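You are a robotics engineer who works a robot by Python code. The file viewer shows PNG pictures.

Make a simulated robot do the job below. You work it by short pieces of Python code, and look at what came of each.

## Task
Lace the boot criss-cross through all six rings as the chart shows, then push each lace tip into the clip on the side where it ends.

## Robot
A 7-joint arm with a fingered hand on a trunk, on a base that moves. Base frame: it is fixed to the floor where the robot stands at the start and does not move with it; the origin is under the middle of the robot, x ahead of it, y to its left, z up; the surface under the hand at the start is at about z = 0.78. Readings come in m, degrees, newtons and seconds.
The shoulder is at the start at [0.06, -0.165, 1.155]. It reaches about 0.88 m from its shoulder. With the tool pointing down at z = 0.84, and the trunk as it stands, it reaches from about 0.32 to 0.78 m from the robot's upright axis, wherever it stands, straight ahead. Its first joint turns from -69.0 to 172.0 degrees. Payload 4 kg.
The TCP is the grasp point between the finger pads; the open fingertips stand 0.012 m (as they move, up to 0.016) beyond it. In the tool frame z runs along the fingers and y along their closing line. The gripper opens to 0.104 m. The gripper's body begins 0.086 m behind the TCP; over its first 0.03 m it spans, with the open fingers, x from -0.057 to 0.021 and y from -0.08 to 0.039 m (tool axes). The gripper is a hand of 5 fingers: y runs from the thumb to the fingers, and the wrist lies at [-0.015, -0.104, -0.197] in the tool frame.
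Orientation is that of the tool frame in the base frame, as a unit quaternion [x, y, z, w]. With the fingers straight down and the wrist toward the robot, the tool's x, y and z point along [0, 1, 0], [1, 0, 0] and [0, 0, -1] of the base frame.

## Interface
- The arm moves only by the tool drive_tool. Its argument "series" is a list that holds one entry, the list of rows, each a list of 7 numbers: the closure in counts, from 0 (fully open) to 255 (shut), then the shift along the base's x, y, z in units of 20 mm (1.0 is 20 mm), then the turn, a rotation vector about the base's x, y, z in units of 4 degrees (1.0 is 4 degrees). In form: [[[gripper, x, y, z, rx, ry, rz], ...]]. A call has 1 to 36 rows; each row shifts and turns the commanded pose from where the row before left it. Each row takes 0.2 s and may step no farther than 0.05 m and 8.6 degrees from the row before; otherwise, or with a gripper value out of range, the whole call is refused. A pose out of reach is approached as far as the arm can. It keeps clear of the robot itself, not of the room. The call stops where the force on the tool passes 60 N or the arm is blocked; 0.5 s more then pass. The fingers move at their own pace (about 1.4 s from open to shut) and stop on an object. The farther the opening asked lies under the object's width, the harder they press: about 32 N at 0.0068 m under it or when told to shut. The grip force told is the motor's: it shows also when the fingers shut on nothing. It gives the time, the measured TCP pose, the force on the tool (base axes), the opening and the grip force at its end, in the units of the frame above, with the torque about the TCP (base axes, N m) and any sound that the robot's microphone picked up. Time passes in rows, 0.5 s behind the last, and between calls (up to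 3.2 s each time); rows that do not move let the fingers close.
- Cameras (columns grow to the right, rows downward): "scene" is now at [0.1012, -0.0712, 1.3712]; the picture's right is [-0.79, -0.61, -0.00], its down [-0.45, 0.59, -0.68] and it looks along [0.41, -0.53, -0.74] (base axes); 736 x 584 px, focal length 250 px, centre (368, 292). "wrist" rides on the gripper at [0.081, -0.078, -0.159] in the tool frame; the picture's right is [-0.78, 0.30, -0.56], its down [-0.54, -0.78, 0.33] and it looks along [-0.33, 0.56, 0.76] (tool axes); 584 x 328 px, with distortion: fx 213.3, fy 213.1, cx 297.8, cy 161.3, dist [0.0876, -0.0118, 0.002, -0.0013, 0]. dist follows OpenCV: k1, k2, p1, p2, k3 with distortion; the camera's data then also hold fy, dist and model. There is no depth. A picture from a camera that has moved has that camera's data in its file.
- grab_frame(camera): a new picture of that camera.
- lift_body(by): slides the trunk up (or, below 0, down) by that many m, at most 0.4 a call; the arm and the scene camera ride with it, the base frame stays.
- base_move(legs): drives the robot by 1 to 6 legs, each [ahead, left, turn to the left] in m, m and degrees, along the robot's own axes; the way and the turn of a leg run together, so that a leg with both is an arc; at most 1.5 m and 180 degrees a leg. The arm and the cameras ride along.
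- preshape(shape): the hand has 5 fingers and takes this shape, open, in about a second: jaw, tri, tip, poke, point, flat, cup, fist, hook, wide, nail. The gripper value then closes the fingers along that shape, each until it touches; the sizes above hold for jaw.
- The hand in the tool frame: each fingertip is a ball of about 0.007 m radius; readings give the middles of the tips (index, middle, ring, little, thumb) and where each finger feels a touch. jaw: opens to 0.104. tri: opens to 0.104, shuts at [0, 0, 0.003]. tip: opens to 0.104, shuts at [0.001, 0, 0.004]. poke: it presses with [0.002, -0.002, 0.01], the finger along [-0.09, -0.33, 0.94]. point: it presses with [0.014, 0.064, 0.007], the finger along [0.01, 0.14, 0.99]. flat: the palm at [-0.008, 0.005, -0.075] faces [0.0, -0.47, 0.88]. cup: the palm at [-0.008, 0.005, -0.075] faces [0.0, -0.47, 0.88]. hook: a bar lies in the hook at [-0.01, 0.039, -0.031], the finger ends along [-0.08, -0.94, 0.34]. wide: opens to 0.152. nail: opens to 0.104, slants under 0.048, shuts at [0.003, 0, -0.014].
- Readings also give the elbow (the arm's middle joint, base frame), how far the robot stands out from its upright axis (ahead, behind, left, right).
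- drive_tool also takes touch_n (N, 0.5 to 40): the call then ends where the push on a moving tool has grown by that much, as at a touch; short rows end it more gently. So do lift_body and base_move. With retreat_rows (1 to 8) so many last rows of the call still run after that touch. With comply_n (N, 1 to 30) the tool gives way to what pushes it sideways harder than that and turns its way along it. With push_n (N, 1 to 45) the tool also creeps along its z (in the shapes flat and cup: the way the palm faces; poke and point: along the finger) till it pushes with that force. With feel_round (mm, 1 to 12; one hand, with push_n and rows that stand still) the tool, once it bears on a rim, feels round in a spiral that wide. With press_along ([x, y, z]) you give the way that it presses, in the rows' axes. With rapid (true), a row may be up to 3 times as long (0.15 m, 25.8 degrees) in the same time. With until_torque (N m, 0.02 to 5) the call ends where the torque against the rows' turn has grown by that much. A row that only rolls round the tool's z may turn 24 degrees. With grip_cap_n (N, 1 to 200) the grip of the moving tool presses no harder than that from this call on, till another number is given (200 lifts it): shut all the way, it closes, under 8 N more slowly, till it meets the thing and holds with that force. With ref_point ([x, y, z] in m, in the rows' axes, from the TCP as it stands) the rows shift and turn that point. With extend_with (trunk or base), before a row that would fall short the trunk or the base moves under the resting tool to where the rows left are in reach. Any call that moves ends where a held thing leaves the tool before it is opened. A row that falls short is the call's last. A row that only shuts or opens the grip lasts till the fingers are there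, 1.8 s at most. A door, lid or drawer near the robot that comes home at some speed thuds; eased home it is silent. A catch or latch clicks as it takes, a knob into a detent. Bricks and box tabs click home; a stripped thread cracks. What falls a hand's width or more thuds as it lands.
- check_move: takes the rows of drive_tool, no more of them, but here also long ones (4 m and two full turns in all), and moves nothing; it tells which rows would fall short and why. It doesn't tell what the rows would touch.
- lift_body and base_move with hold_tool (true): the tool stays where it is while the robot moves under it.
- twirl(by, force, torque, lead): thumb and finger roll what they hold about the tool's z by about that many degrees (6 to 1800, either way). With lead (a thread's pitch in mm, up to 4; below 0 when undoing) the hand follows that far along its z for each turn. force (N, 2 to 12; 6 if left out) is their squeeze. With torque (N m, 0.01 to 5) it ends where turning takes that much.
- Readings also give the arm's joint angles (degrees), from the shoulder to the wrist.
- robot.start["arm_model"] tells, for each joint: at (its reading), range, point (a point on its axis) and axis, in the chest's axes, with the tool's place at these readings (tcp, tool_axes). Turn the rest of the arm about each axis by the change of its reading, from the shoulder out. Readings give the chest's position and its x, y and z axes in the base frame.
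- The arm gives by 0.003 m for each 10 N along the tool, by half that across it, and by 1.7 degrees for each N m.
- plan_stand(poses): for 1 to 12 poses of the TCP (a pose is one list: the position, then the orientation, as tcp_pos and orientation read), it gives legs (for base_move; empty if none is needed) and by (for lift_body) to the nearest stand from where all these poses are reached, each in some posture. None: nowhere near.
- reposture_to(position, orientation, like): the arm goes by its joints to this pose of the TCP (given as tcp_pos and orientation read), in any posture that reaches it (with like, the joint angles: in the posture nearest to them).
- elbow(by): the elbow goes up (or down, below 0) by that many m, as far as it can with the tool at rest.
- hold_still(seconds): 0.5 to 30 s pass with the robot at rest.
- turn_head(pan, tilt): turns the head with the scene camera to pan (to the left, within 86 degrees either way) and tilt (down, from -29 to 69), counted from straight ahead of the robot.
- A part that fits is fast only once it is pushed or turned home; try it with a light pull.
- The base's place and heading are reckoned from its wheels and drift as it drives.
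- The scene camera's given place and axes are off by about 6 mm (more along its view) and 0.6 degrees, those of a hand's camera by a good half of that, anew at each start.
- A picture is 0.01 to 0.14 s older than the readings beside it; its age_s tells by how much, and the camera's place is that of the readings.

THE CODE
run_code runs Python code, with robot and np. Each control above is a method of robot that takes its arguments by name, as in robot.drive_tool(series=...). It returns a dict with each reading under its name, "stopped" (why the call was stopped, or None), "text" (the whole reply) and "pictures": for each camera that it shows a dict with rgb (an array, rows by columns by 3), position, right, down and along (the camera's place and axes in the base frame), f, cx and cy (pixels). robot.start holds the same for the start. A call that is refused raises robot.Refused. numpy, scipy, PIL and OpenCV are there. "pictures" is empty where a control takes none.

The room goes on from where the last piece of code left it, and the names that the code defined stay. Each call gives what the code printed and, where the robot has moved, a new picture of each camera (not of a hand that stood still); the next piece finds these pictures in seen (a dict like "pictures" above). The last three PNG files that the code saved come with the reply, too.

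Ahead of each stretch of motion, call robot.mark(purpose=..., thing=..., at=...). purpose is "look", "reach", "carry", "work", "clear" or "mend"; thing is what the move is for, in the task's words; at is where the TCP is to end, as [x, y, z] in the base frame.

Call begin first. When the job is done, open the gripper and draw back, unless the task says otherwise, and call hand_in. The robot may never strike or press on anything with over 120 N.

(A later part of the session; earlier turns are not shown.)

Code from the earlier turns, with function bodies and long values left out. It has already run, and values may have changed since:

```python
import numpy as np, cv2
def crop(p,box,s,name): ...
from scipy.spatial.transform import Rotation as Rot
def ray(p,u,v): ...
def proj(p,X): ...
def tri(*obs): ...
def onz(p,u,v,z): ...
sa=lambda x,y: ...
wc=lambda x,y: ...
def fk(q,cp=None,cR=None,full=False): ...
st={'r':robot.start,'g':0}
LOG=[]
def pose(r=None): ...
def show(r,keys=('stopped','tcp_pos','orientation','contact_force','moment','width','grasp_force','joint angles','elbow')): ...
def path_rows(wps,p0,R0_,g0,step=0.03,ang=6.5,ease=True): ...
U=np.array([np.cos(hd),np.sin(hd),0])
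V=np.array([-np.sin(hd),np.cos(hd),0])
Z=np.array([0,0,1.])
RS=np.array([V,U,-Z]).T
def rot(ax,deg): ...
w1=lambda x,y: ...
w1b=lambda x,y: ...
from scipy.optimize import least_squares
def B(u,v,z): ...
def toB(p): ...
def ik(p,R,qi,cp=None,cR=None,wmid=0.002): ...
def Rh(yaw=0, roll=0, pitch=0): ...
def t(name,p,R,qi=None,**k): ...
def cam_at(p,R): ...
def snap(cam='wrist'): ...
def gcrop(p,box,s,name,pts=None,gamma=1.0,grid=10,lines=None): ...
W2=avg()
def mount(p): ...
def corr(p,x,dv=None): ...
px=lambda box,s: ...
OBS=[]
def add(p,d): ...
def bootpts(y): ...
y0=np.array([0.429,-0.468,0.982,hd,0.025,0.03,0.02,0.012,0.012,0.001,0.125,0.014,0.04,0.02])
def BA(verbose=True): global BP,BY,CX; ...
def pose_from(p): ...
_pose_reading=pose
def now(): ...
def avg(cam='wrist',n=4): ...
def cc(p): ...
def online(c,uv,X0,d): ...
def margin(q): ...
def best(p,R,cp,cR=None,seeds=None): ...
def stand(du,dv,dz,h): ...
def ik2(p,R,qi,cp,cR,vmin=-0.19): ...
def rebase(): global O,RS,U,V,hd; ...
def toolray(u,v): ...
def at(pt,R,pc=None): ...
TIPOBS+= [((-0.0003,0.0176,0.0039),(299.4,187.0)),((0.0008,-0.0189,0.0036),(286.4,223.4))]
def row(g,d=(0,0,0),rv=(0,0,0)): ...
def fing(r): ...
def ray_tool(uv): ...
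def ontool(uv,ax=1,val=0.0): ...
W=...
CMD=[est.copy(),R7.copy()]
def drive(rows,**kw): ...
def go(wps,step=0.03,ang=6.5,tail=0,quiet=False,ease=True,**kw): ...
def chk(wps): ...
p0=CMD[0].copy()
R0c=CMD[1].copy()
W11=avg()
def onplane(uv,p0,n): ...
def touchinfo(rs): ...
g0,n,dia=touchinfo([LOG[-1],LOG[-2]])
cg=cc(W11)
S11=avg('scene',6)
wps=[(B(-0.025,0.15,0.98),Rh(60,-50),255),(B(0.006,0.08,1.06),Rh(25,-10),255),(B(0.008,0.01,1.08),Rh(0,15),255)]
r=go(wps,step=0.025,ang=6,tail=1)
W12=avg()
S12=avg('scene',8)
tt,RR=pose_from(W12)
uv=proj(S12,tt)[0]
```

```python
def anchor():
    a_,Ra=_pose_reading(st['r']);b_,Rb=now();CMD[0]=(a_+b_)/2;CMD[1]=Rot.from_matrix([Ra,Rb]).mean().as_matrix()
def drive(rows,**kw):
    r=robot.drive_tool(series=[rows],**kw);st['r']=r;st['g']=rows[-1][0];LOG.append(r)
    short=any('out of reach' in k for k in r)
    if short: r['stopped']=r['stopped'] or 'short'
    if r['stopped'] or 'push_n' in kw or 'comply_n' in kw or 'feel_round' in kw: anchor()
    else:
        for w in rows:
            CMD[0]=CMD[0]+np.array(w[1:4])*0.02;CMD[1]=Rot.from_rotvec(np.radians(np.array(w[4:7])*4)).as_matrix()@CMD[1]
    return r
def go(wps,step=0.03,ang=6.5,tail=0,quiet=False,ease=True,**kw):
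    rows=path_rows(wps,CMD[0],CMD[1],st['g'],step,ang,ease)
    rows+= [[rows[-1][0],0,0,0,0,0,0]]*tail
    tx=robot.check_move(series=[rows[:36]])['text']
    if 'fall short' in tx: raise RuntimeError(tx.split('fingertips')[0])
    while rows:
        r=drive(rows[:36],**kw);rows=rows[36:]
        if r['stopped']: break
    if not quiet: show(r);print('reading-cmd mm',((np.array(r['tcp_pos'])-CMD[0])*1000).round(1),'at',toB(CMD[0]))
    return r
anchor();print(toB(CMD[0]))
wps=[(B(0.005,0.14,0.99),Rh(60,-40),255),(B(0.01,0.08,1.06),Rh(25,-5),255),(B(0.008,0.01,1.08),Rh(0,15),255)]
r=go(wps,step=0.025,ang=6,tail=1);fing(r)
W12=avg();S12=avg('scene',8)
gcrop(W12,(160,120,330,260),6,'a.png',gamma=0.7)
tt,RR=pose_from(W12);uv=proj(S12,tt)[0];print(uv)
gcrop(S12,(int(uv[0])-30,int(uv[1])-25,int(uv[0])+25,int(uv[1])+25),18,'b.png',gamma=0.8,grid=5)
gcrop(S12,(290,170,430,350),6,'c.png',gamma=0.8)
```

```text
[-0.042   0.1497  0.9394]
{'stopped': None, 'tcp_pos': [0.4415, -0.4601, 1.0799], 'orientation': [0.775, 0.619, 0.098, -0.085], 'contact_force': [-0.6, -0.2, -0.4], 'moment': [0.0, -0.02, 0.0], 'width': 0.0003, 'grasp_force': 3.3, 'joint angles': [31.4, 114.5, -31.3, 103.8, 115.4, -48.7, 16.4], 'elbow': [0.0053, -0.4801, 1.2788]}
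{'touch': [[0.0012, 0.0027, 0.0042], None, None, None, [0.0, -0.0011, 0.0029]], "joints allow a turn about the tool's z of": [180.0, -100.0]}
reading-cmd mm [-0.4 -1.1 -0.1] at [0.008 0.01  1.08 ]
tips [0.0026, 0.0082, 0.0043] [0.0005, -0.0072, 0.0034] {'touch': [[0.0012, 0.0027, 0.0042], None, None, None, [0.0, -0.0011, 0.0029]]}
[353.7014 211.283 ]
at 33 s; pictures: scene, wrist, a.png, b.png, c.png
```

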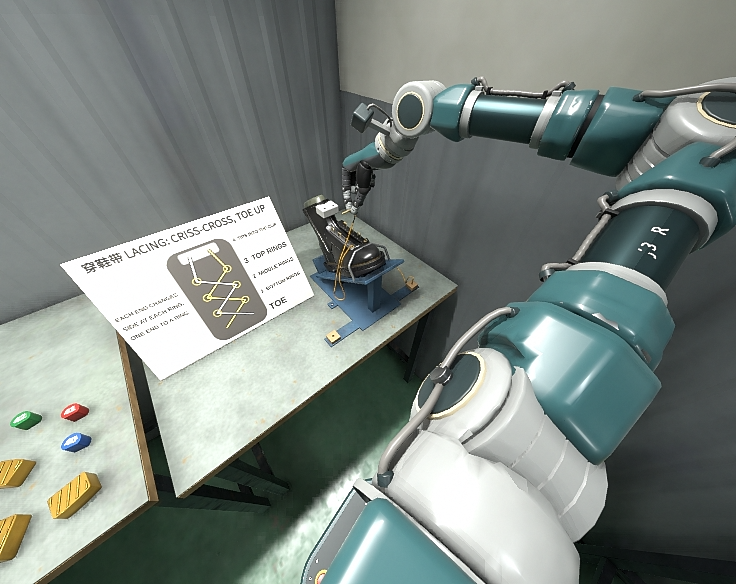

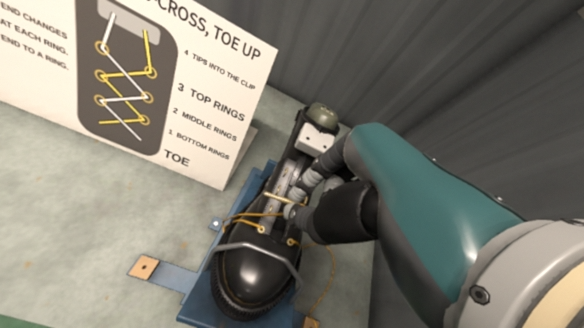

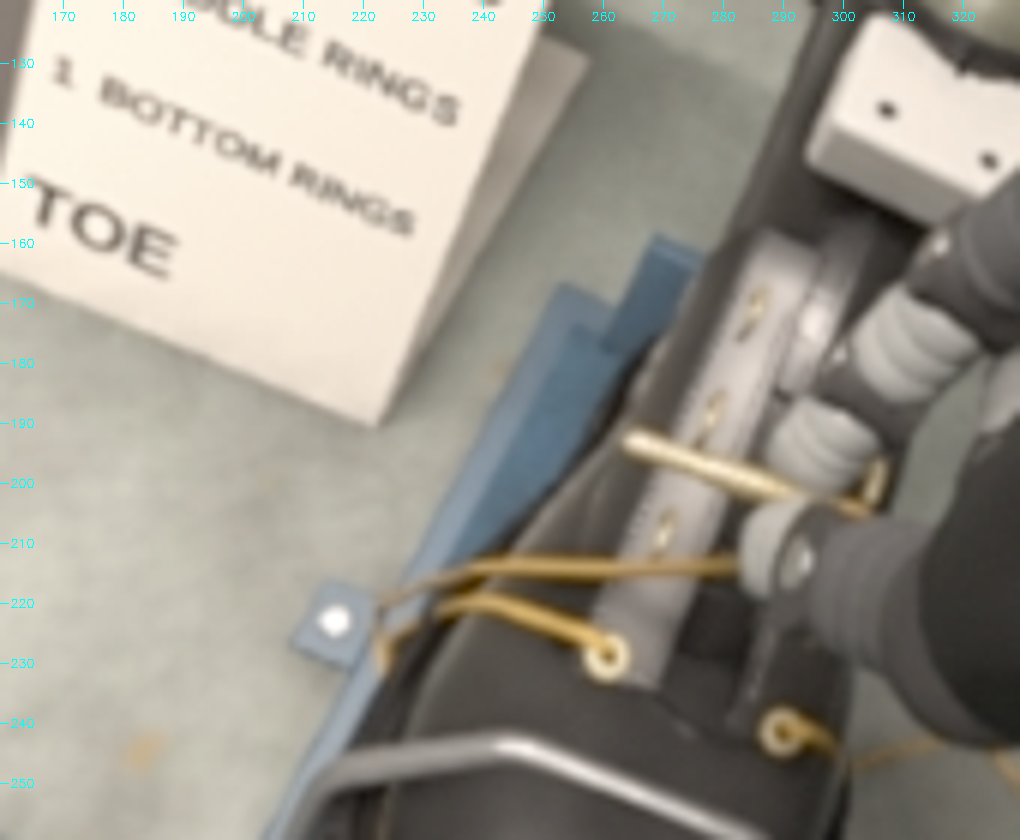

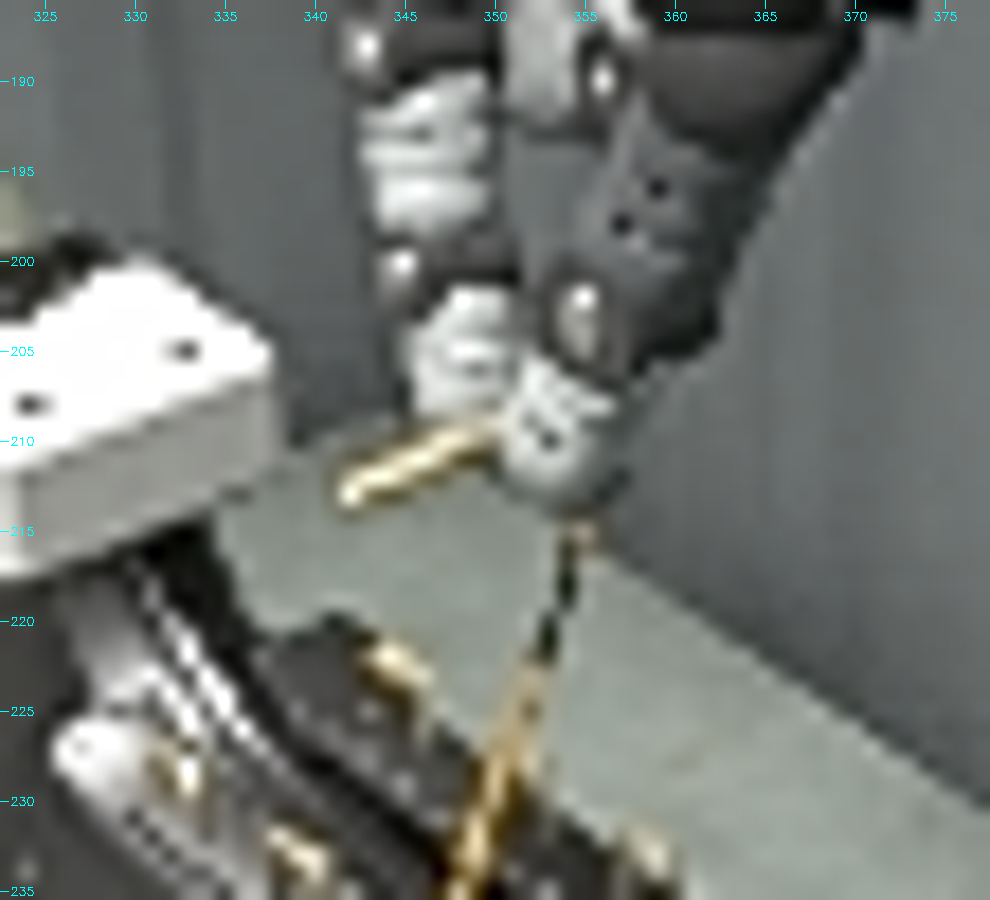

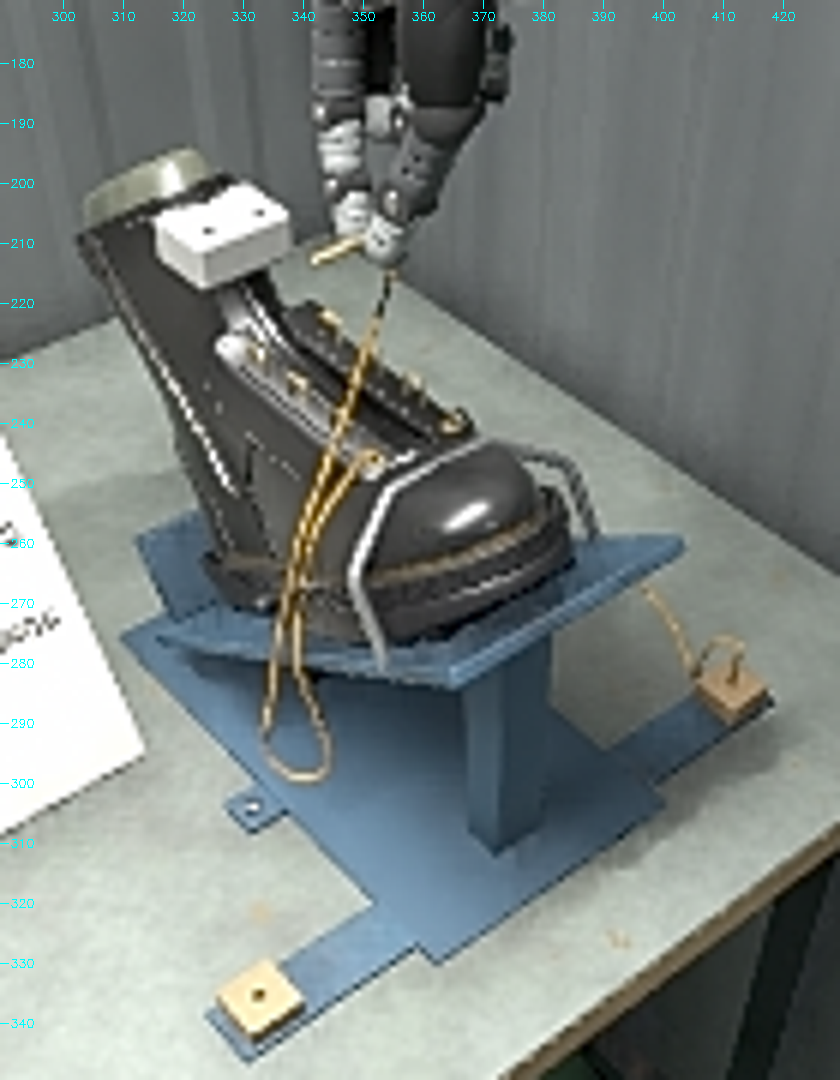

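```python
def blob(p,uv,rad=3,dark=True):
    g=p['rgb'].astype(float).mean(2);u,v=uv
    for _ in range(4):
        ys,xs=np.mgrid[int(round(v))-rad-1:int(round(v))+rad+2,int(round(u))-rad-1:int(round(u))+rad+2]
        m=(xs-u)**2+(ys-v)**2<=(rad+.3)**2;a=g[ys,xs]
        if dark: w=np.clip(np.percentile(a[m],60)-a,0,None)*m
        else: w=np.clip(a-np.percentile(a[m],50),0,None)*m
        u,v=(w*xs).sum()/w.sum(),(w*ys).sum()/w.sum()
    return np.array([u,v])
a=px((160,120),6)
o={'clipL':blob(W12,a(887,109)),'clipR':blob(W12,a(989,160)),'eyeL':a(606,656),'eyeR':a(782,731),'bL_h':blob(W12,(144,267)),'L1t':a(667,523)+(0.7,),'L2t':a(714,407)+(0.7,),'L3t':a(758,300)+(0.7,)}
print(o,[proj(cc(W12),BP[k])[0] for k in o])
add(W12,o)
import inspect
s=None
def BA(verbose=True,sp=0.0007,sr=0.1):
    global CX,BY,BP,VD
    views=[]
    for o in OBS:
        if not any(o[0] is v for v in views): views.append(o[0])
    free=sorted({o[1] for o in OBS}-set(bootpts(y0)))
    f0=[tri(*[(o[0],*o[2]) for o in OBS if o[1]==k])[0] for k in free]
    nv=len(views);groups=[[o for o in OBS if o[0] is v] for v in views]
    def res(z):
        x=z[:6];d=bootpts(z[6:20]);dv=z[20:20+6*nv].reshape(-1,6)
        for k,X in zip(free,z[20+6*nv:].reshape(-1,3)): d[k]=X
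        out=[]
        for v,dd,oo in zip(views,dv,groups):
            c=corr(v,x,dd)
            out+=list(((proj(c,[d[o[1]] for o in oo])-[o[2] for o in oo])/np.array([[o[3]] for o in oo])).ravel())
        c=corr(W2,x)
        for X,uv in TIPOBS: out+=list((proj(c,c['tool'][0]+c['tool'][1]@X)[0]-uv)/0.7)
        out+=list(x[:3]/0.003)+list(x[3:]/np.radians(0.35))+list((dv[:,:3]/sp).ravel())+list((dv[:,3:]/np.radians(sr)).ravel())
        return np.array(out)
    z0=np.r_[np.zeros(6),y0,np.zeros(6*nv),np.ravel(f0)]
    s=least_squares(res,z0,x_scale=0.001,loss='soft_l1',f_scale=2)
    CX=s.x[:6];BY=s.x[6:20];BP=bootpts(BY);VD=list(zip(views,s.x[20:20+6*nv].reshape(-1,6)))
    for k,X in zip(free,s.x[20+6*nv:].reshape(-1,3)): BP[k]=X
    sd=np.sqrt(np.diag(np.linalg.inv(s.jac.T@s.jac)))
    if verbose:
        print('rms',np.sqrt(np.mean(s.fun**2)),'mount mm',CX[:3]*1000,np.degrees(CX[3:]),'sd',sd[:3]*1000)
        print('boot',BY,np.degrees(BY[3]),'sd mm',(sd[6:20]*1000).round(1));print('views',(s.x[20:20+6*nv].reshape(-1,6)*1000).round(1))
    return s
s=BA();rebase();ZF=BY[2]
def cc(p):
    for v,dd in VD:
        if v is p: return corr(p,CX,dd)
    return corr(p,CX)
sc=px((290,170),6)
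SO={'clipL':blob(S12,(324.1,207.9),1),'clipR':blob(S12,(332.8,204.9),1),'bL_h':blob(S12,sc(259,995),2),'eyeR':sc(454,423),'eyeL':sc(372,465),'bL_nr':sc(303,997),'bL_fl':sc(218,995),
 'L2t':sc(299,381),'L3t':sc(258,352),'R1t':sc(411,380),'R3t':sc(328,318)}
def scorr(p,x):
    c=dict(p);C=Rot.from_rotvec(x[3:]).as_matrix()@Rot.from_matrix(np.array([p['right'],p['down'],p['along']]).T).as_matrix()
    c['position']=p['position']+x[:3];c['right'],c['down'],c['along']=C.T;return c
def scal(p,SO,extra=()):
    def f(x):
        c=scorr(p,x)
        return np.r_[((proj(c,[BP[k] for k in SO]+[e[0] for e in extra])-np.array(list(SO.values())+[e[1] for e in extra]))/np.array([[0.25 if k.startswith('clip') or k=='bL_h' else 0.5] for k in SO]+[[0.5]]*len(extra))).ravel(),x[:3]/0.006,x[3:]/0.01]
    s=least_squares(f,np.zeros(6),x_scale=0.001,loss='soft_l1');print('scene corr',s.x,s.fun.round(1));return s.x
SX=scal(S12,SO)
cs=scorr(S12,SX);cw=cc(W12);tt,RR=cw['tool']
print('tips in scene',proj(cs,tt+np.array([[0.002,0.008,0.0046],[0.0002,-0.0074,0.0033],g0])@RR.T))
X,e=tri((cs,341.5,213.0),(cw,264.2,192.4));f=RR.T@(X-tt);print('front in tool',f,e,np.linalg.norm(f-g0))
```

```text
{'clipL': array([307.3828, 137.915 ]), 'clipR': array([324.4691, 146.4711]), 'eyeL': (260.5, 228.83333333333331), 'eyeR': (289.83333333333337, 241.33333333333331), 'bL_h': array([143.6872, 266.748 ]), 'L1t': (270.6666666666667, 206.66666666666669, 0.7), 'L2t': (278.5, 187.33333333333331, 0.7), 'L3t': (285.8333333333333, 169.5, 0.7)} [array([307.6011, 137.7389]), array([324.6064, 146.2218]), array([261.3323, 228.4063]), array([290.6512, 240.9641]), array([145.2748, 266.122 ]), array([271.4484, 207.1066]), array([279.6584, 186.9592]), array([286.9072, 169.139 ])]
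rms 0.6369861951723154 mount mm [1.0068 1.3255 0.0347] [-0.0353  0.0445 -0.2673] sd [0.825  0.7363 0.9335]
boot [ 0.4317 -0.4669  0.9798 -0.2168  0.0257  0.03    0.0199  0.0116  0.0116  0.0004  0.1254  0.0136  0.047   0.0202] -12.419002713812116 sd mm [0.6 0.5 1.  3.9 0.3 0.2 0.2 0.2 0.2 0.3 0.9 0.2 0.5 0.2]
views [[-0.5  0.1 -0.   0.7  0.4 -0.4]
 [ 0.6  0.3  0.4  0.7 -0.4  0. ]
 [-0.1 -0.3 -0.2 -0.6 -0.1 -0.5]
 [-0.3 -0.2 -0.7 -0.2  0.1  0.1]
 [-0.1  0.9  0.6  0.2  0.1 -0.1]
 [ 0.4 -0.6 -0.1 -1.1 -0.4  0.3]]
scene corr [ 0.0013 -0.0042 -0.0079 -0.0041  0.0113  0.0032] [-0.6  1.2  0.5 -0.   0.3 -0.3 -0.7  1.5  1.2 -0.   0.7  1.1 -0.9 -1.2 -1.1 -0.2 -0.8 -1.   0.6 -0.7  0.5 -0.2  0.2 -0.7 -1.3 -0.4  1.1  0.3]
tips in scene [[348.8366 208.3324]
 [353.7567 210.4613]
 [351.4054 209.008 ]]
front in tool [ 0.0287 -0.0025  0.0086] [0.0003, 0.0003] 0.028795605012721662
at 33 s; pictures: none, as the robot has not moved
```

```python
def align(a_t,a_w,Rref):
    # smallest turn of Rref that lays tool vector a_t on world vector a_w
    a=Rref@a_t/np.linalg.norm(a_t);b=a_w/np.linalg.norm(a_w);ax=np.cross(a,b)
    return Rot.from_rotvec(ax/max(np.linalg.norm(ax),1e-9)*np.arctan2(np.linalg.norm(ax),a@b)).as_matrix()@Rref
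def adir(tilt,yaw=0): return rot(Z,yaw)@(np.cos(np.radians(tilt))*V-np.sin(np.radians(tilt))*Z)
def ringc(n): return (BP[n+'n']+BP[n+'f'])/2
def ringlines(n):
    a,b=BP[n+'n'],BP[n+'f'];h=BY[8]*Z;e=(b-a)*0.25
    return [a,a+0.75*h,a+h+e,b+h-e,b+0.75*h,b]
FT=f.copy();GT=g0.copy()
Ri=align(FT-GT,adir(9),Rh(0,5));print(np.degrees(Rot.from_matrix(Ri@RS.T).as_rotvec())@np.array([U,V,Z]).T)
pre=ringc('R1')-0.012*V+0.0075*Z
wps=[(at(B(0.010,-0.045,1.045),Ri,GT),Ri,255),(at(B(0.013,-0.064,1.008),Ri,GT),Ri,255),(at(pre,Ri,FT),Ri,255)]
robot.mark(purpose='carry',thing='left lace tip to the bottom right ring',at=list(wps[-1][0]))
r=go(wps,step=0.012,ang=4,tail=2);fing(r)
def look(box=(215,150,325,250),s=9,rings=('R1','L1','R2','L2'),pts=None,gamma=0.7,scene=True):
    global W,S
    W=avg();c=cc(W);tt,RR=c['tool']
    P_=[tt+RR@FT,tt+RR@GT] if pts is None else pts
    gcrop(W,box,s,'a.png',gamma=gamma,lines=[proj(c,ringlines(n)) for n in rings],pts=proj(c,np.array(P_)) if len(P_) else None)
    gcrop(W,box,s,'b.png',gamma=gamma,grid=5)
    if scene:
        S=avg('scene',6);gcrop(S,(315,200,405,290),11,'c.png',gamma=0.7)
    print('cam-cmd (u,v,z) mm',((tt-CMD[0])@np.array([U,V,Z]).T*1000).round(1),'front',toB(tt+RR@FT),'grip',toB(tt+RR@GT))
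    return c
c=look()
```

```text
[ 1.6883 -1.2701 -6.243 ]
{'stopped': None, 'tcp_pos': [0.4446, -0.5324, 0.9935], 'orientation': [0.814, 0.581, 0.016, -0.002], 'contact_force': [0.8, 0.5, -0.4], 'moment': [-0.02, -0.01, 0.01], 'width': 0.0003, 'grasp_force': 3.5, 'joint angles': [20.5, 114.5, -36.9, 102.7, 94.9, -35.8, 26.5], 'elbow': [0.0306, -0.4788, 1.2848]}
{'mean force': [0.03, -0.08, -0.29], 'touch': [[0.0007, 0.0026, 0.0043], None, None, None, [-0.0001, -0.0012, 0.0032]], "joints allow a turn about the tool's z of": [190.0, -110.0]}
reading-cmd mm [ 1.7 -0.7 -1.6] at [ 0.0249 -0.0609  0.9951]
tips [0.0026, 0.0082, 0.0043] [0.0005, -0.0072, 0.0034] {'touch': [[0.0007, 0.0026, 0.0043], None, None, None, [-0.0001, -0.0012, 0.0032]]}
cam-cmd (u,v,z) mm [ 0.3  0.4 -2.5] front [ 0.0262 -0.0315  0.9848] grip [ 0.026  -0.0599  0.9893]
at 36 s; pictures: scene, wrist, a.png, b.png, c.png
```

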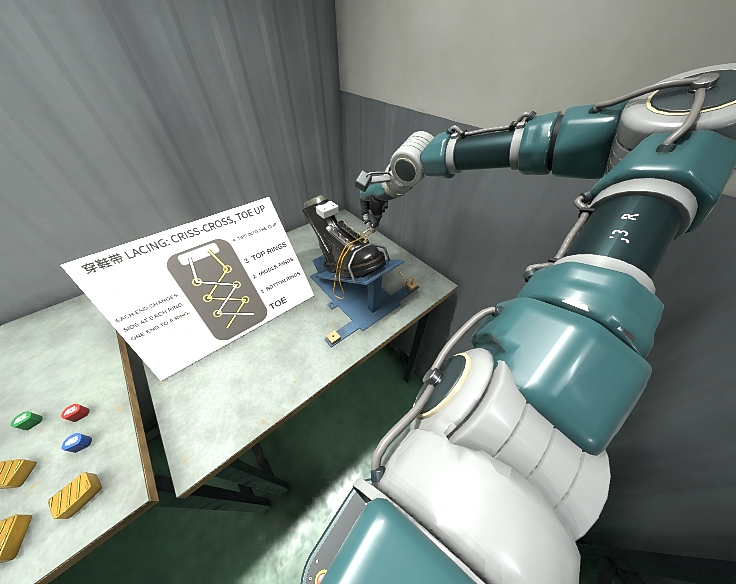

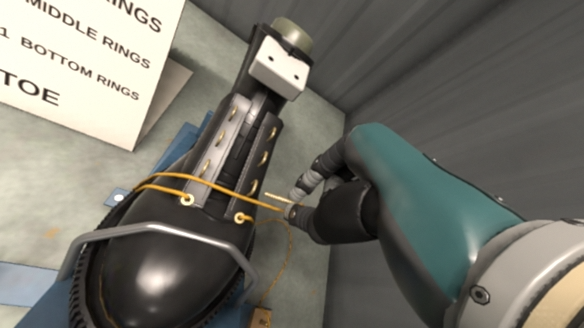

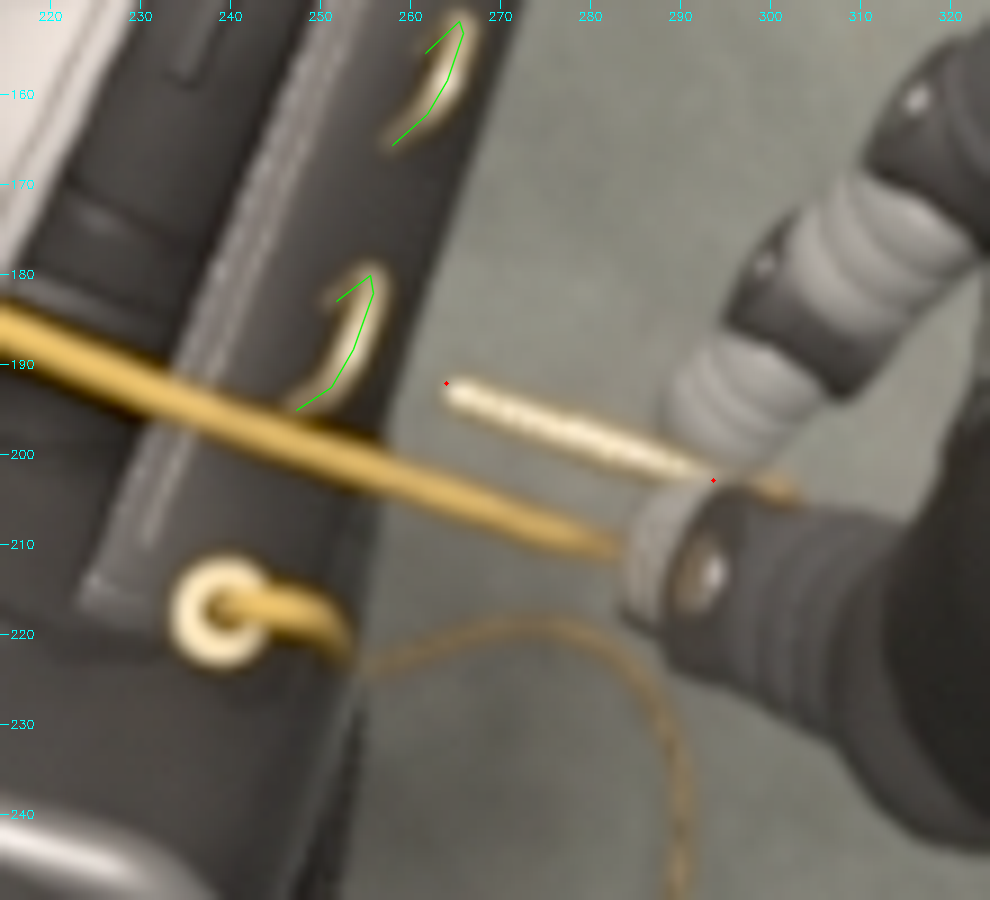

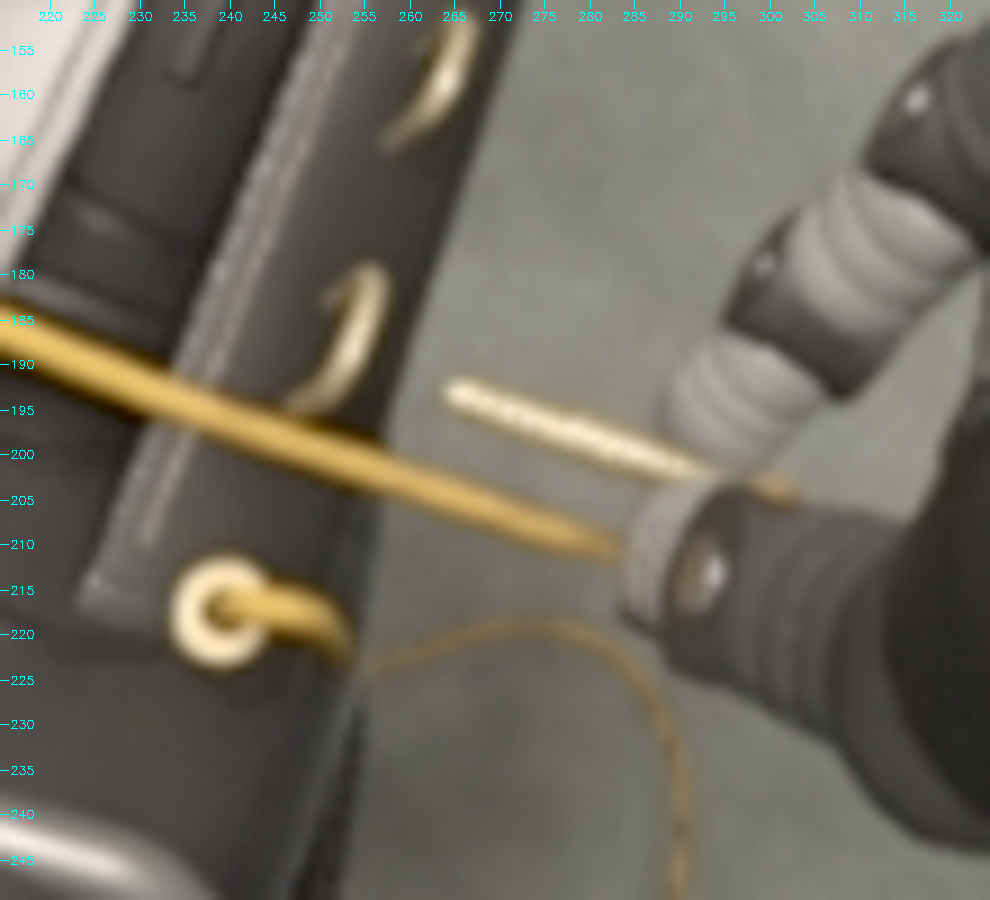

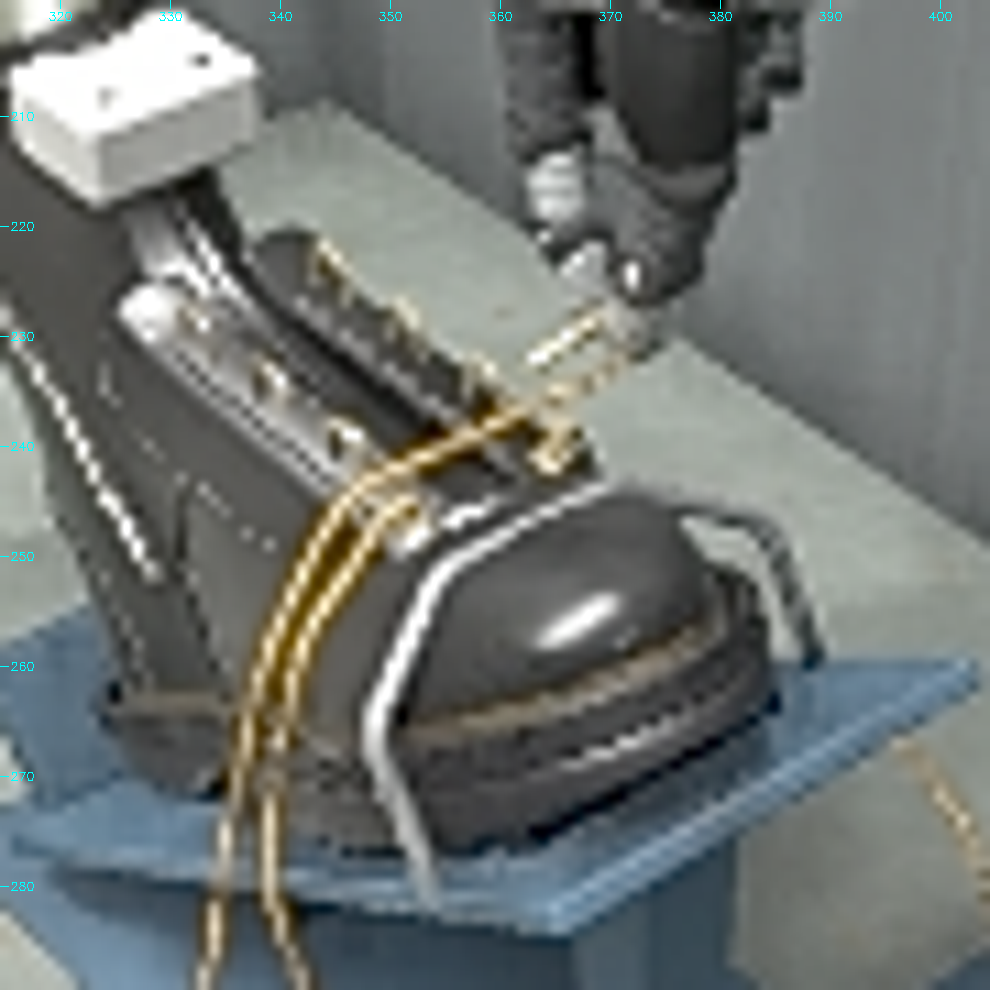

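```python
cs=scorr(S,SX);X,e=tri((cs,362.4,232.6),(c,264.2,192.4));print('two-view front',toB(X),e)
p0=CMD[0].copy()
robot.mark(purpose='work',thing='left lace tip through the bottom right ring',at=list(p0+0.032*V-0.002*Z))
r=go([(p0+0.013*V+0.0008*Z-0.0004*U,Ri,255),(p0+0.031*V-0.0012*Z-0.0004*U,Ri,255)],step=0.005,touch_n=2.5,tail=2);fing(r)
c=look(box=(235,150,335,250),s=10)
```

```text
two-view front [ 0.0241 -0.0311  0.9882] [0.0006, 0.0006]
{'stopped': None, 'tcp_pos': [0.4504, -0.5009, 0.9931], 'orientation': [0.814, 0.581, 0.016, -0.002], 'contact_force': [-0.1, -0.6, 0.4], 'moment': [0.0, 0.04, 0.01], 'width': 0.0003, 'grasp_force': 4.3, 'joint angles': [16.8, 115.7, -32.9, 107.2, 89.7, -35.6, 35.3], 'elbow': [0.0344, -0.4746, 1.2906]}
{'mean force': [-0.42, -0.26, -0.02], 'touch': [[0.001, 0.0031, 0.0043], None, None, None, [0.0006, -0.0018, 0.0027]], "joints allow a turn about the tool's z of": [180.0, -110.0]}
reading-cmd mm [ 1.2  0.5 -0.8] at [ 0.0245 -0.0299  0.9939]
tips [0.0026, 0.0082, 0.0043] [0.0005, -0.0072, 0.0034] {'touch': [[0.001, 0.0031, 0.0043], None, None, None, [0.0006, -0.0018, 0.0027]]}
cam-cmd (u,v,z) mm [-0.1  0.1 -0. ] front [ 0.0253 -0.0008  0.986 ] grip [ 0.0252 -0.0293  0.9906]
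at 38 s; pictures: scene, wrist, a.png, b.png, c.png
```

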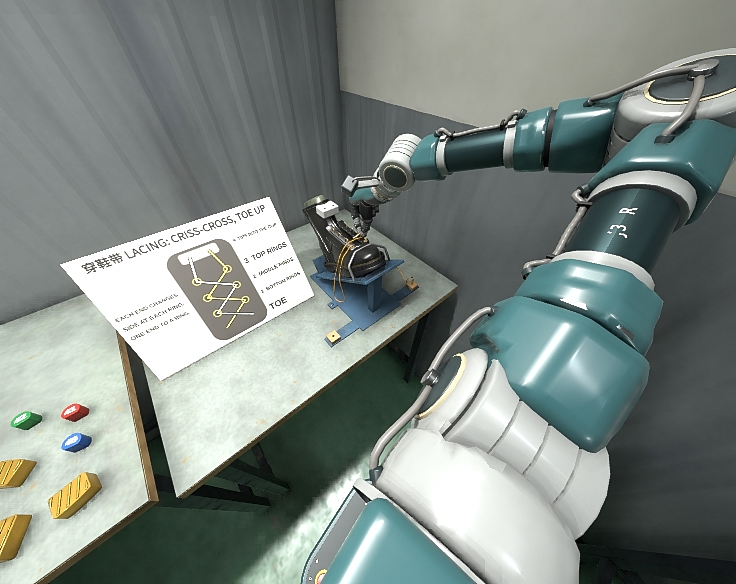

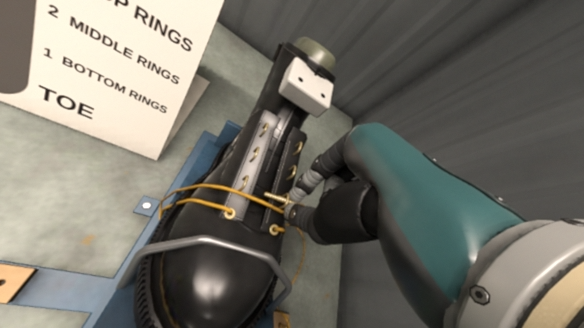

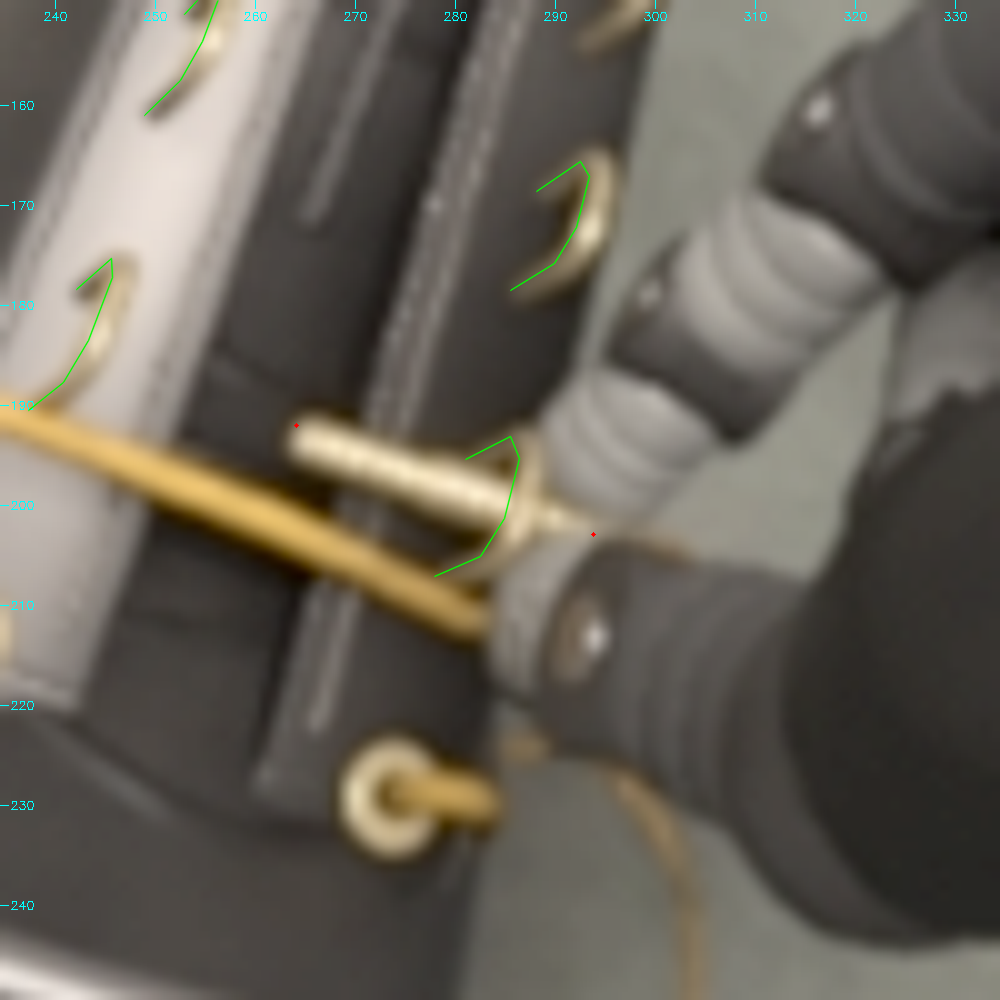

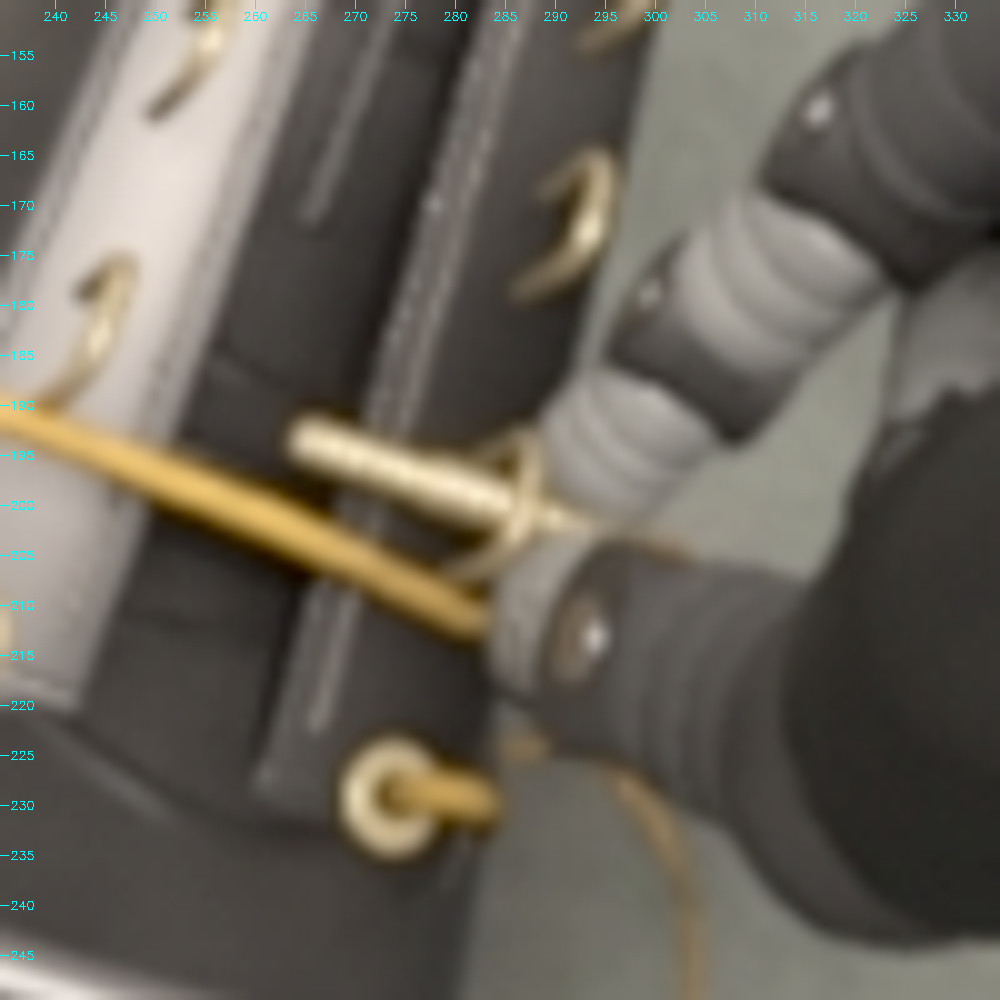

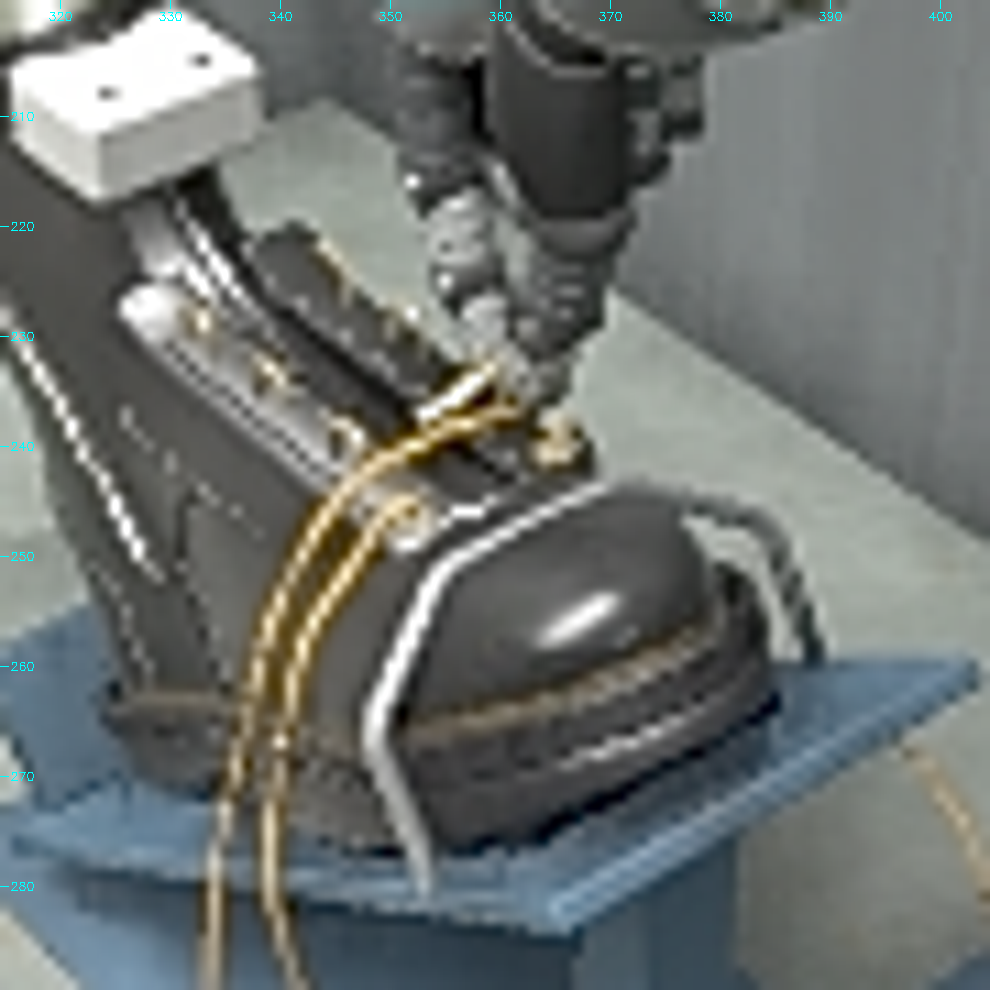

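```python
p0=CMD[0].copy()
r=go([(p0+0.0022*V-0.003*Z,Ri,255)],step=0.0013,touch_n=1.5,tail=2);fing(r)
c=look(box=(235,150,335,250),s=10,scene=False)
```

```text
{'stopped': "stopped in row 3: the force on the tool changed by as much as was asked; the commanded pose now lies on the row's line, as far along as the tool got", 'tcp_pos': [0.4505, -0.5008, 0.9926], 'orientation': [0.814, 0.581, 0.016, -0.002], 'contact_force': [-0.1, -1.6, 1.6], 'moment': [-0.01, 0.01, 0.01], 'width': 0.0002, 'grasp_force': 4.0, 'joint angles': [16.7, 115.6, -32.9, 107.2, 89.6, -35.6, 35.4], 'elbow': [0.0372, -0.4752, 1.292]}
{'touch': [[0.0003, 0.003, 0.0034], None, None, None, [0.0005, -0.002, 0.0046]], "joints allow a turn about the tool's z of": [180.0, -110.0], 'stopped in row 3': "the force on the tool changed by as much as was asked; the commanded pose now lies on the row's line, as far along as the tool got"}
reading-cmd mm [ 0.7  0.2 -0.4] at [ 0.0251 -0.0294  0.993 ]
tips [0.0026, 0.0082, 0.0043] [-0.0003, -0.0076, 0.0032] {'touch': [[0.0003, 0.003, 0.0034], None, None, None, [0.0005, -0.002, 0.0046]]}
cam-cmd (u,v,z) mm [-0.6 -0.4  0.4] front [ 0.0254 -0.0008  0.9856] grip [ 0.0253 -0.0292  0.9902]
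at 39 s; pictures: scene, wrist, a.png, b.png
```

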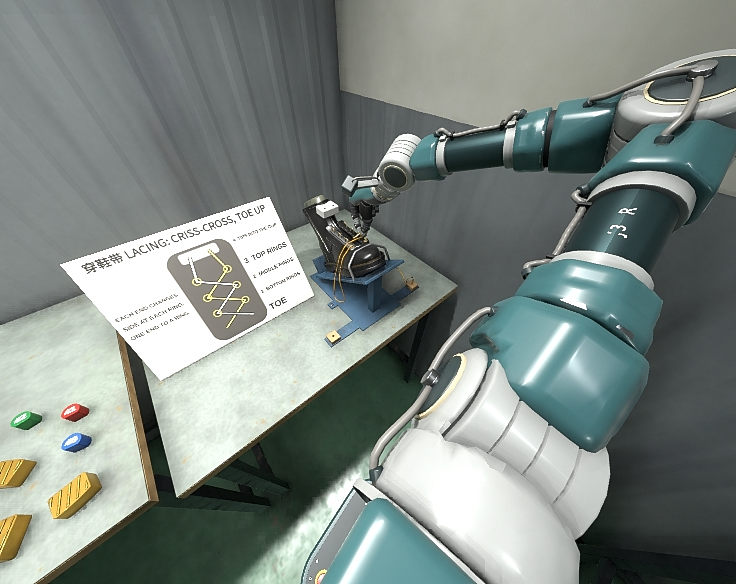

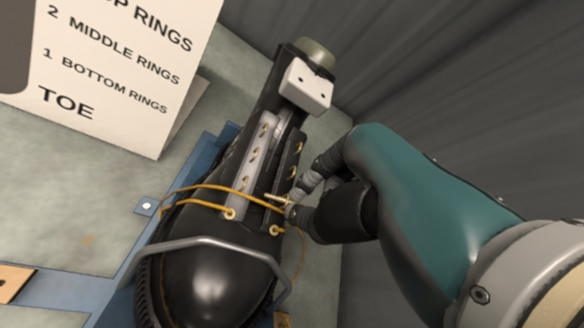

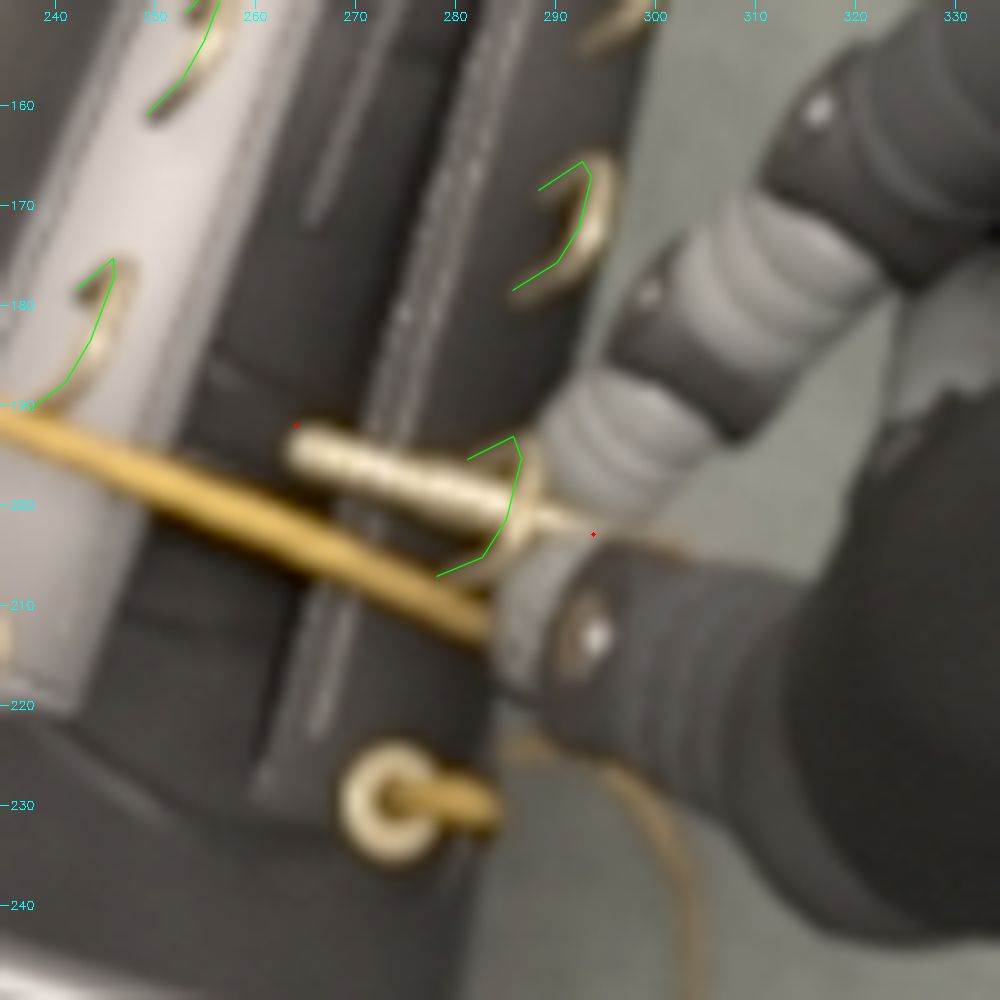

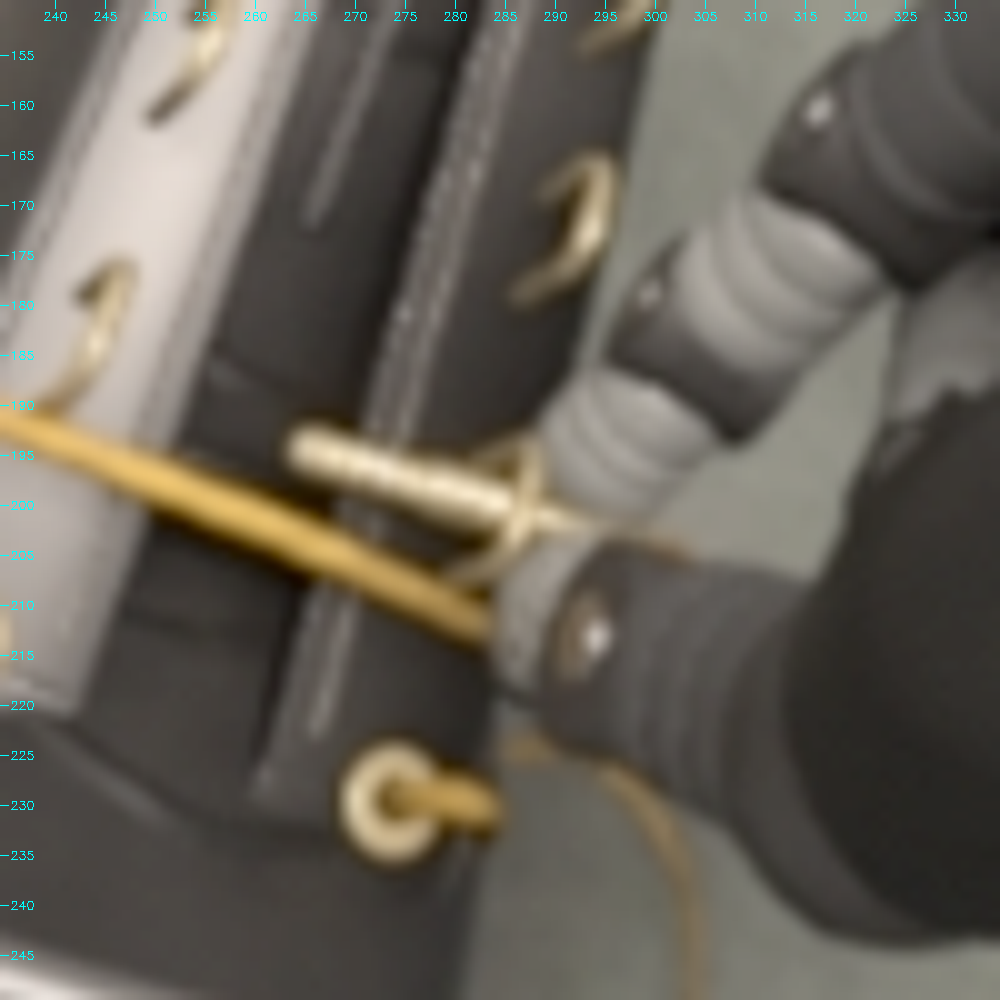

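```python
robot.mark(purpose='clear',thing='left lace tip',at=list(CMD[0]))
r=drive([row(243),row(236),row(230)]);show(r);fing(r)
c=look(box=(235,150,335,250),s=10,pts=[])
```

```text
{'stopped': None, 'tcp_pos': [0.4502, -0.5008, 0.9931], 'orientation': [0.814, 0.581, 0.016, -0.002], 'contact_force': [0.5, -1.0, 1.2], 'moment': [0.0, 0.06, -0.03], 'width': 0.0121, 'grasp_force': 0.0, 'joint angles': [16.8, 115.7, -33.0, 107.2, 89.7, -35.7, 35.3], 'elbow': [0.0363, -0.474, 1.292]}
{'mean force': [0.18, -0.74, 0.93], "joints allow a turn about the tool's z of": [180.0, -110.0]}
tips [0.0007, 0.0119, 0.0043] [0.0007, -0.0143, 0.0027] {}
cam-cmd (u,v,z) mm [-0.9 -0.4  0.9] front [ 0.0252 -0.0009  0.9861] grip [ 0.025  -0.0293  0.9907]
at 41 s; pictures: scene, wrist, a.png, b.png, c.png
```

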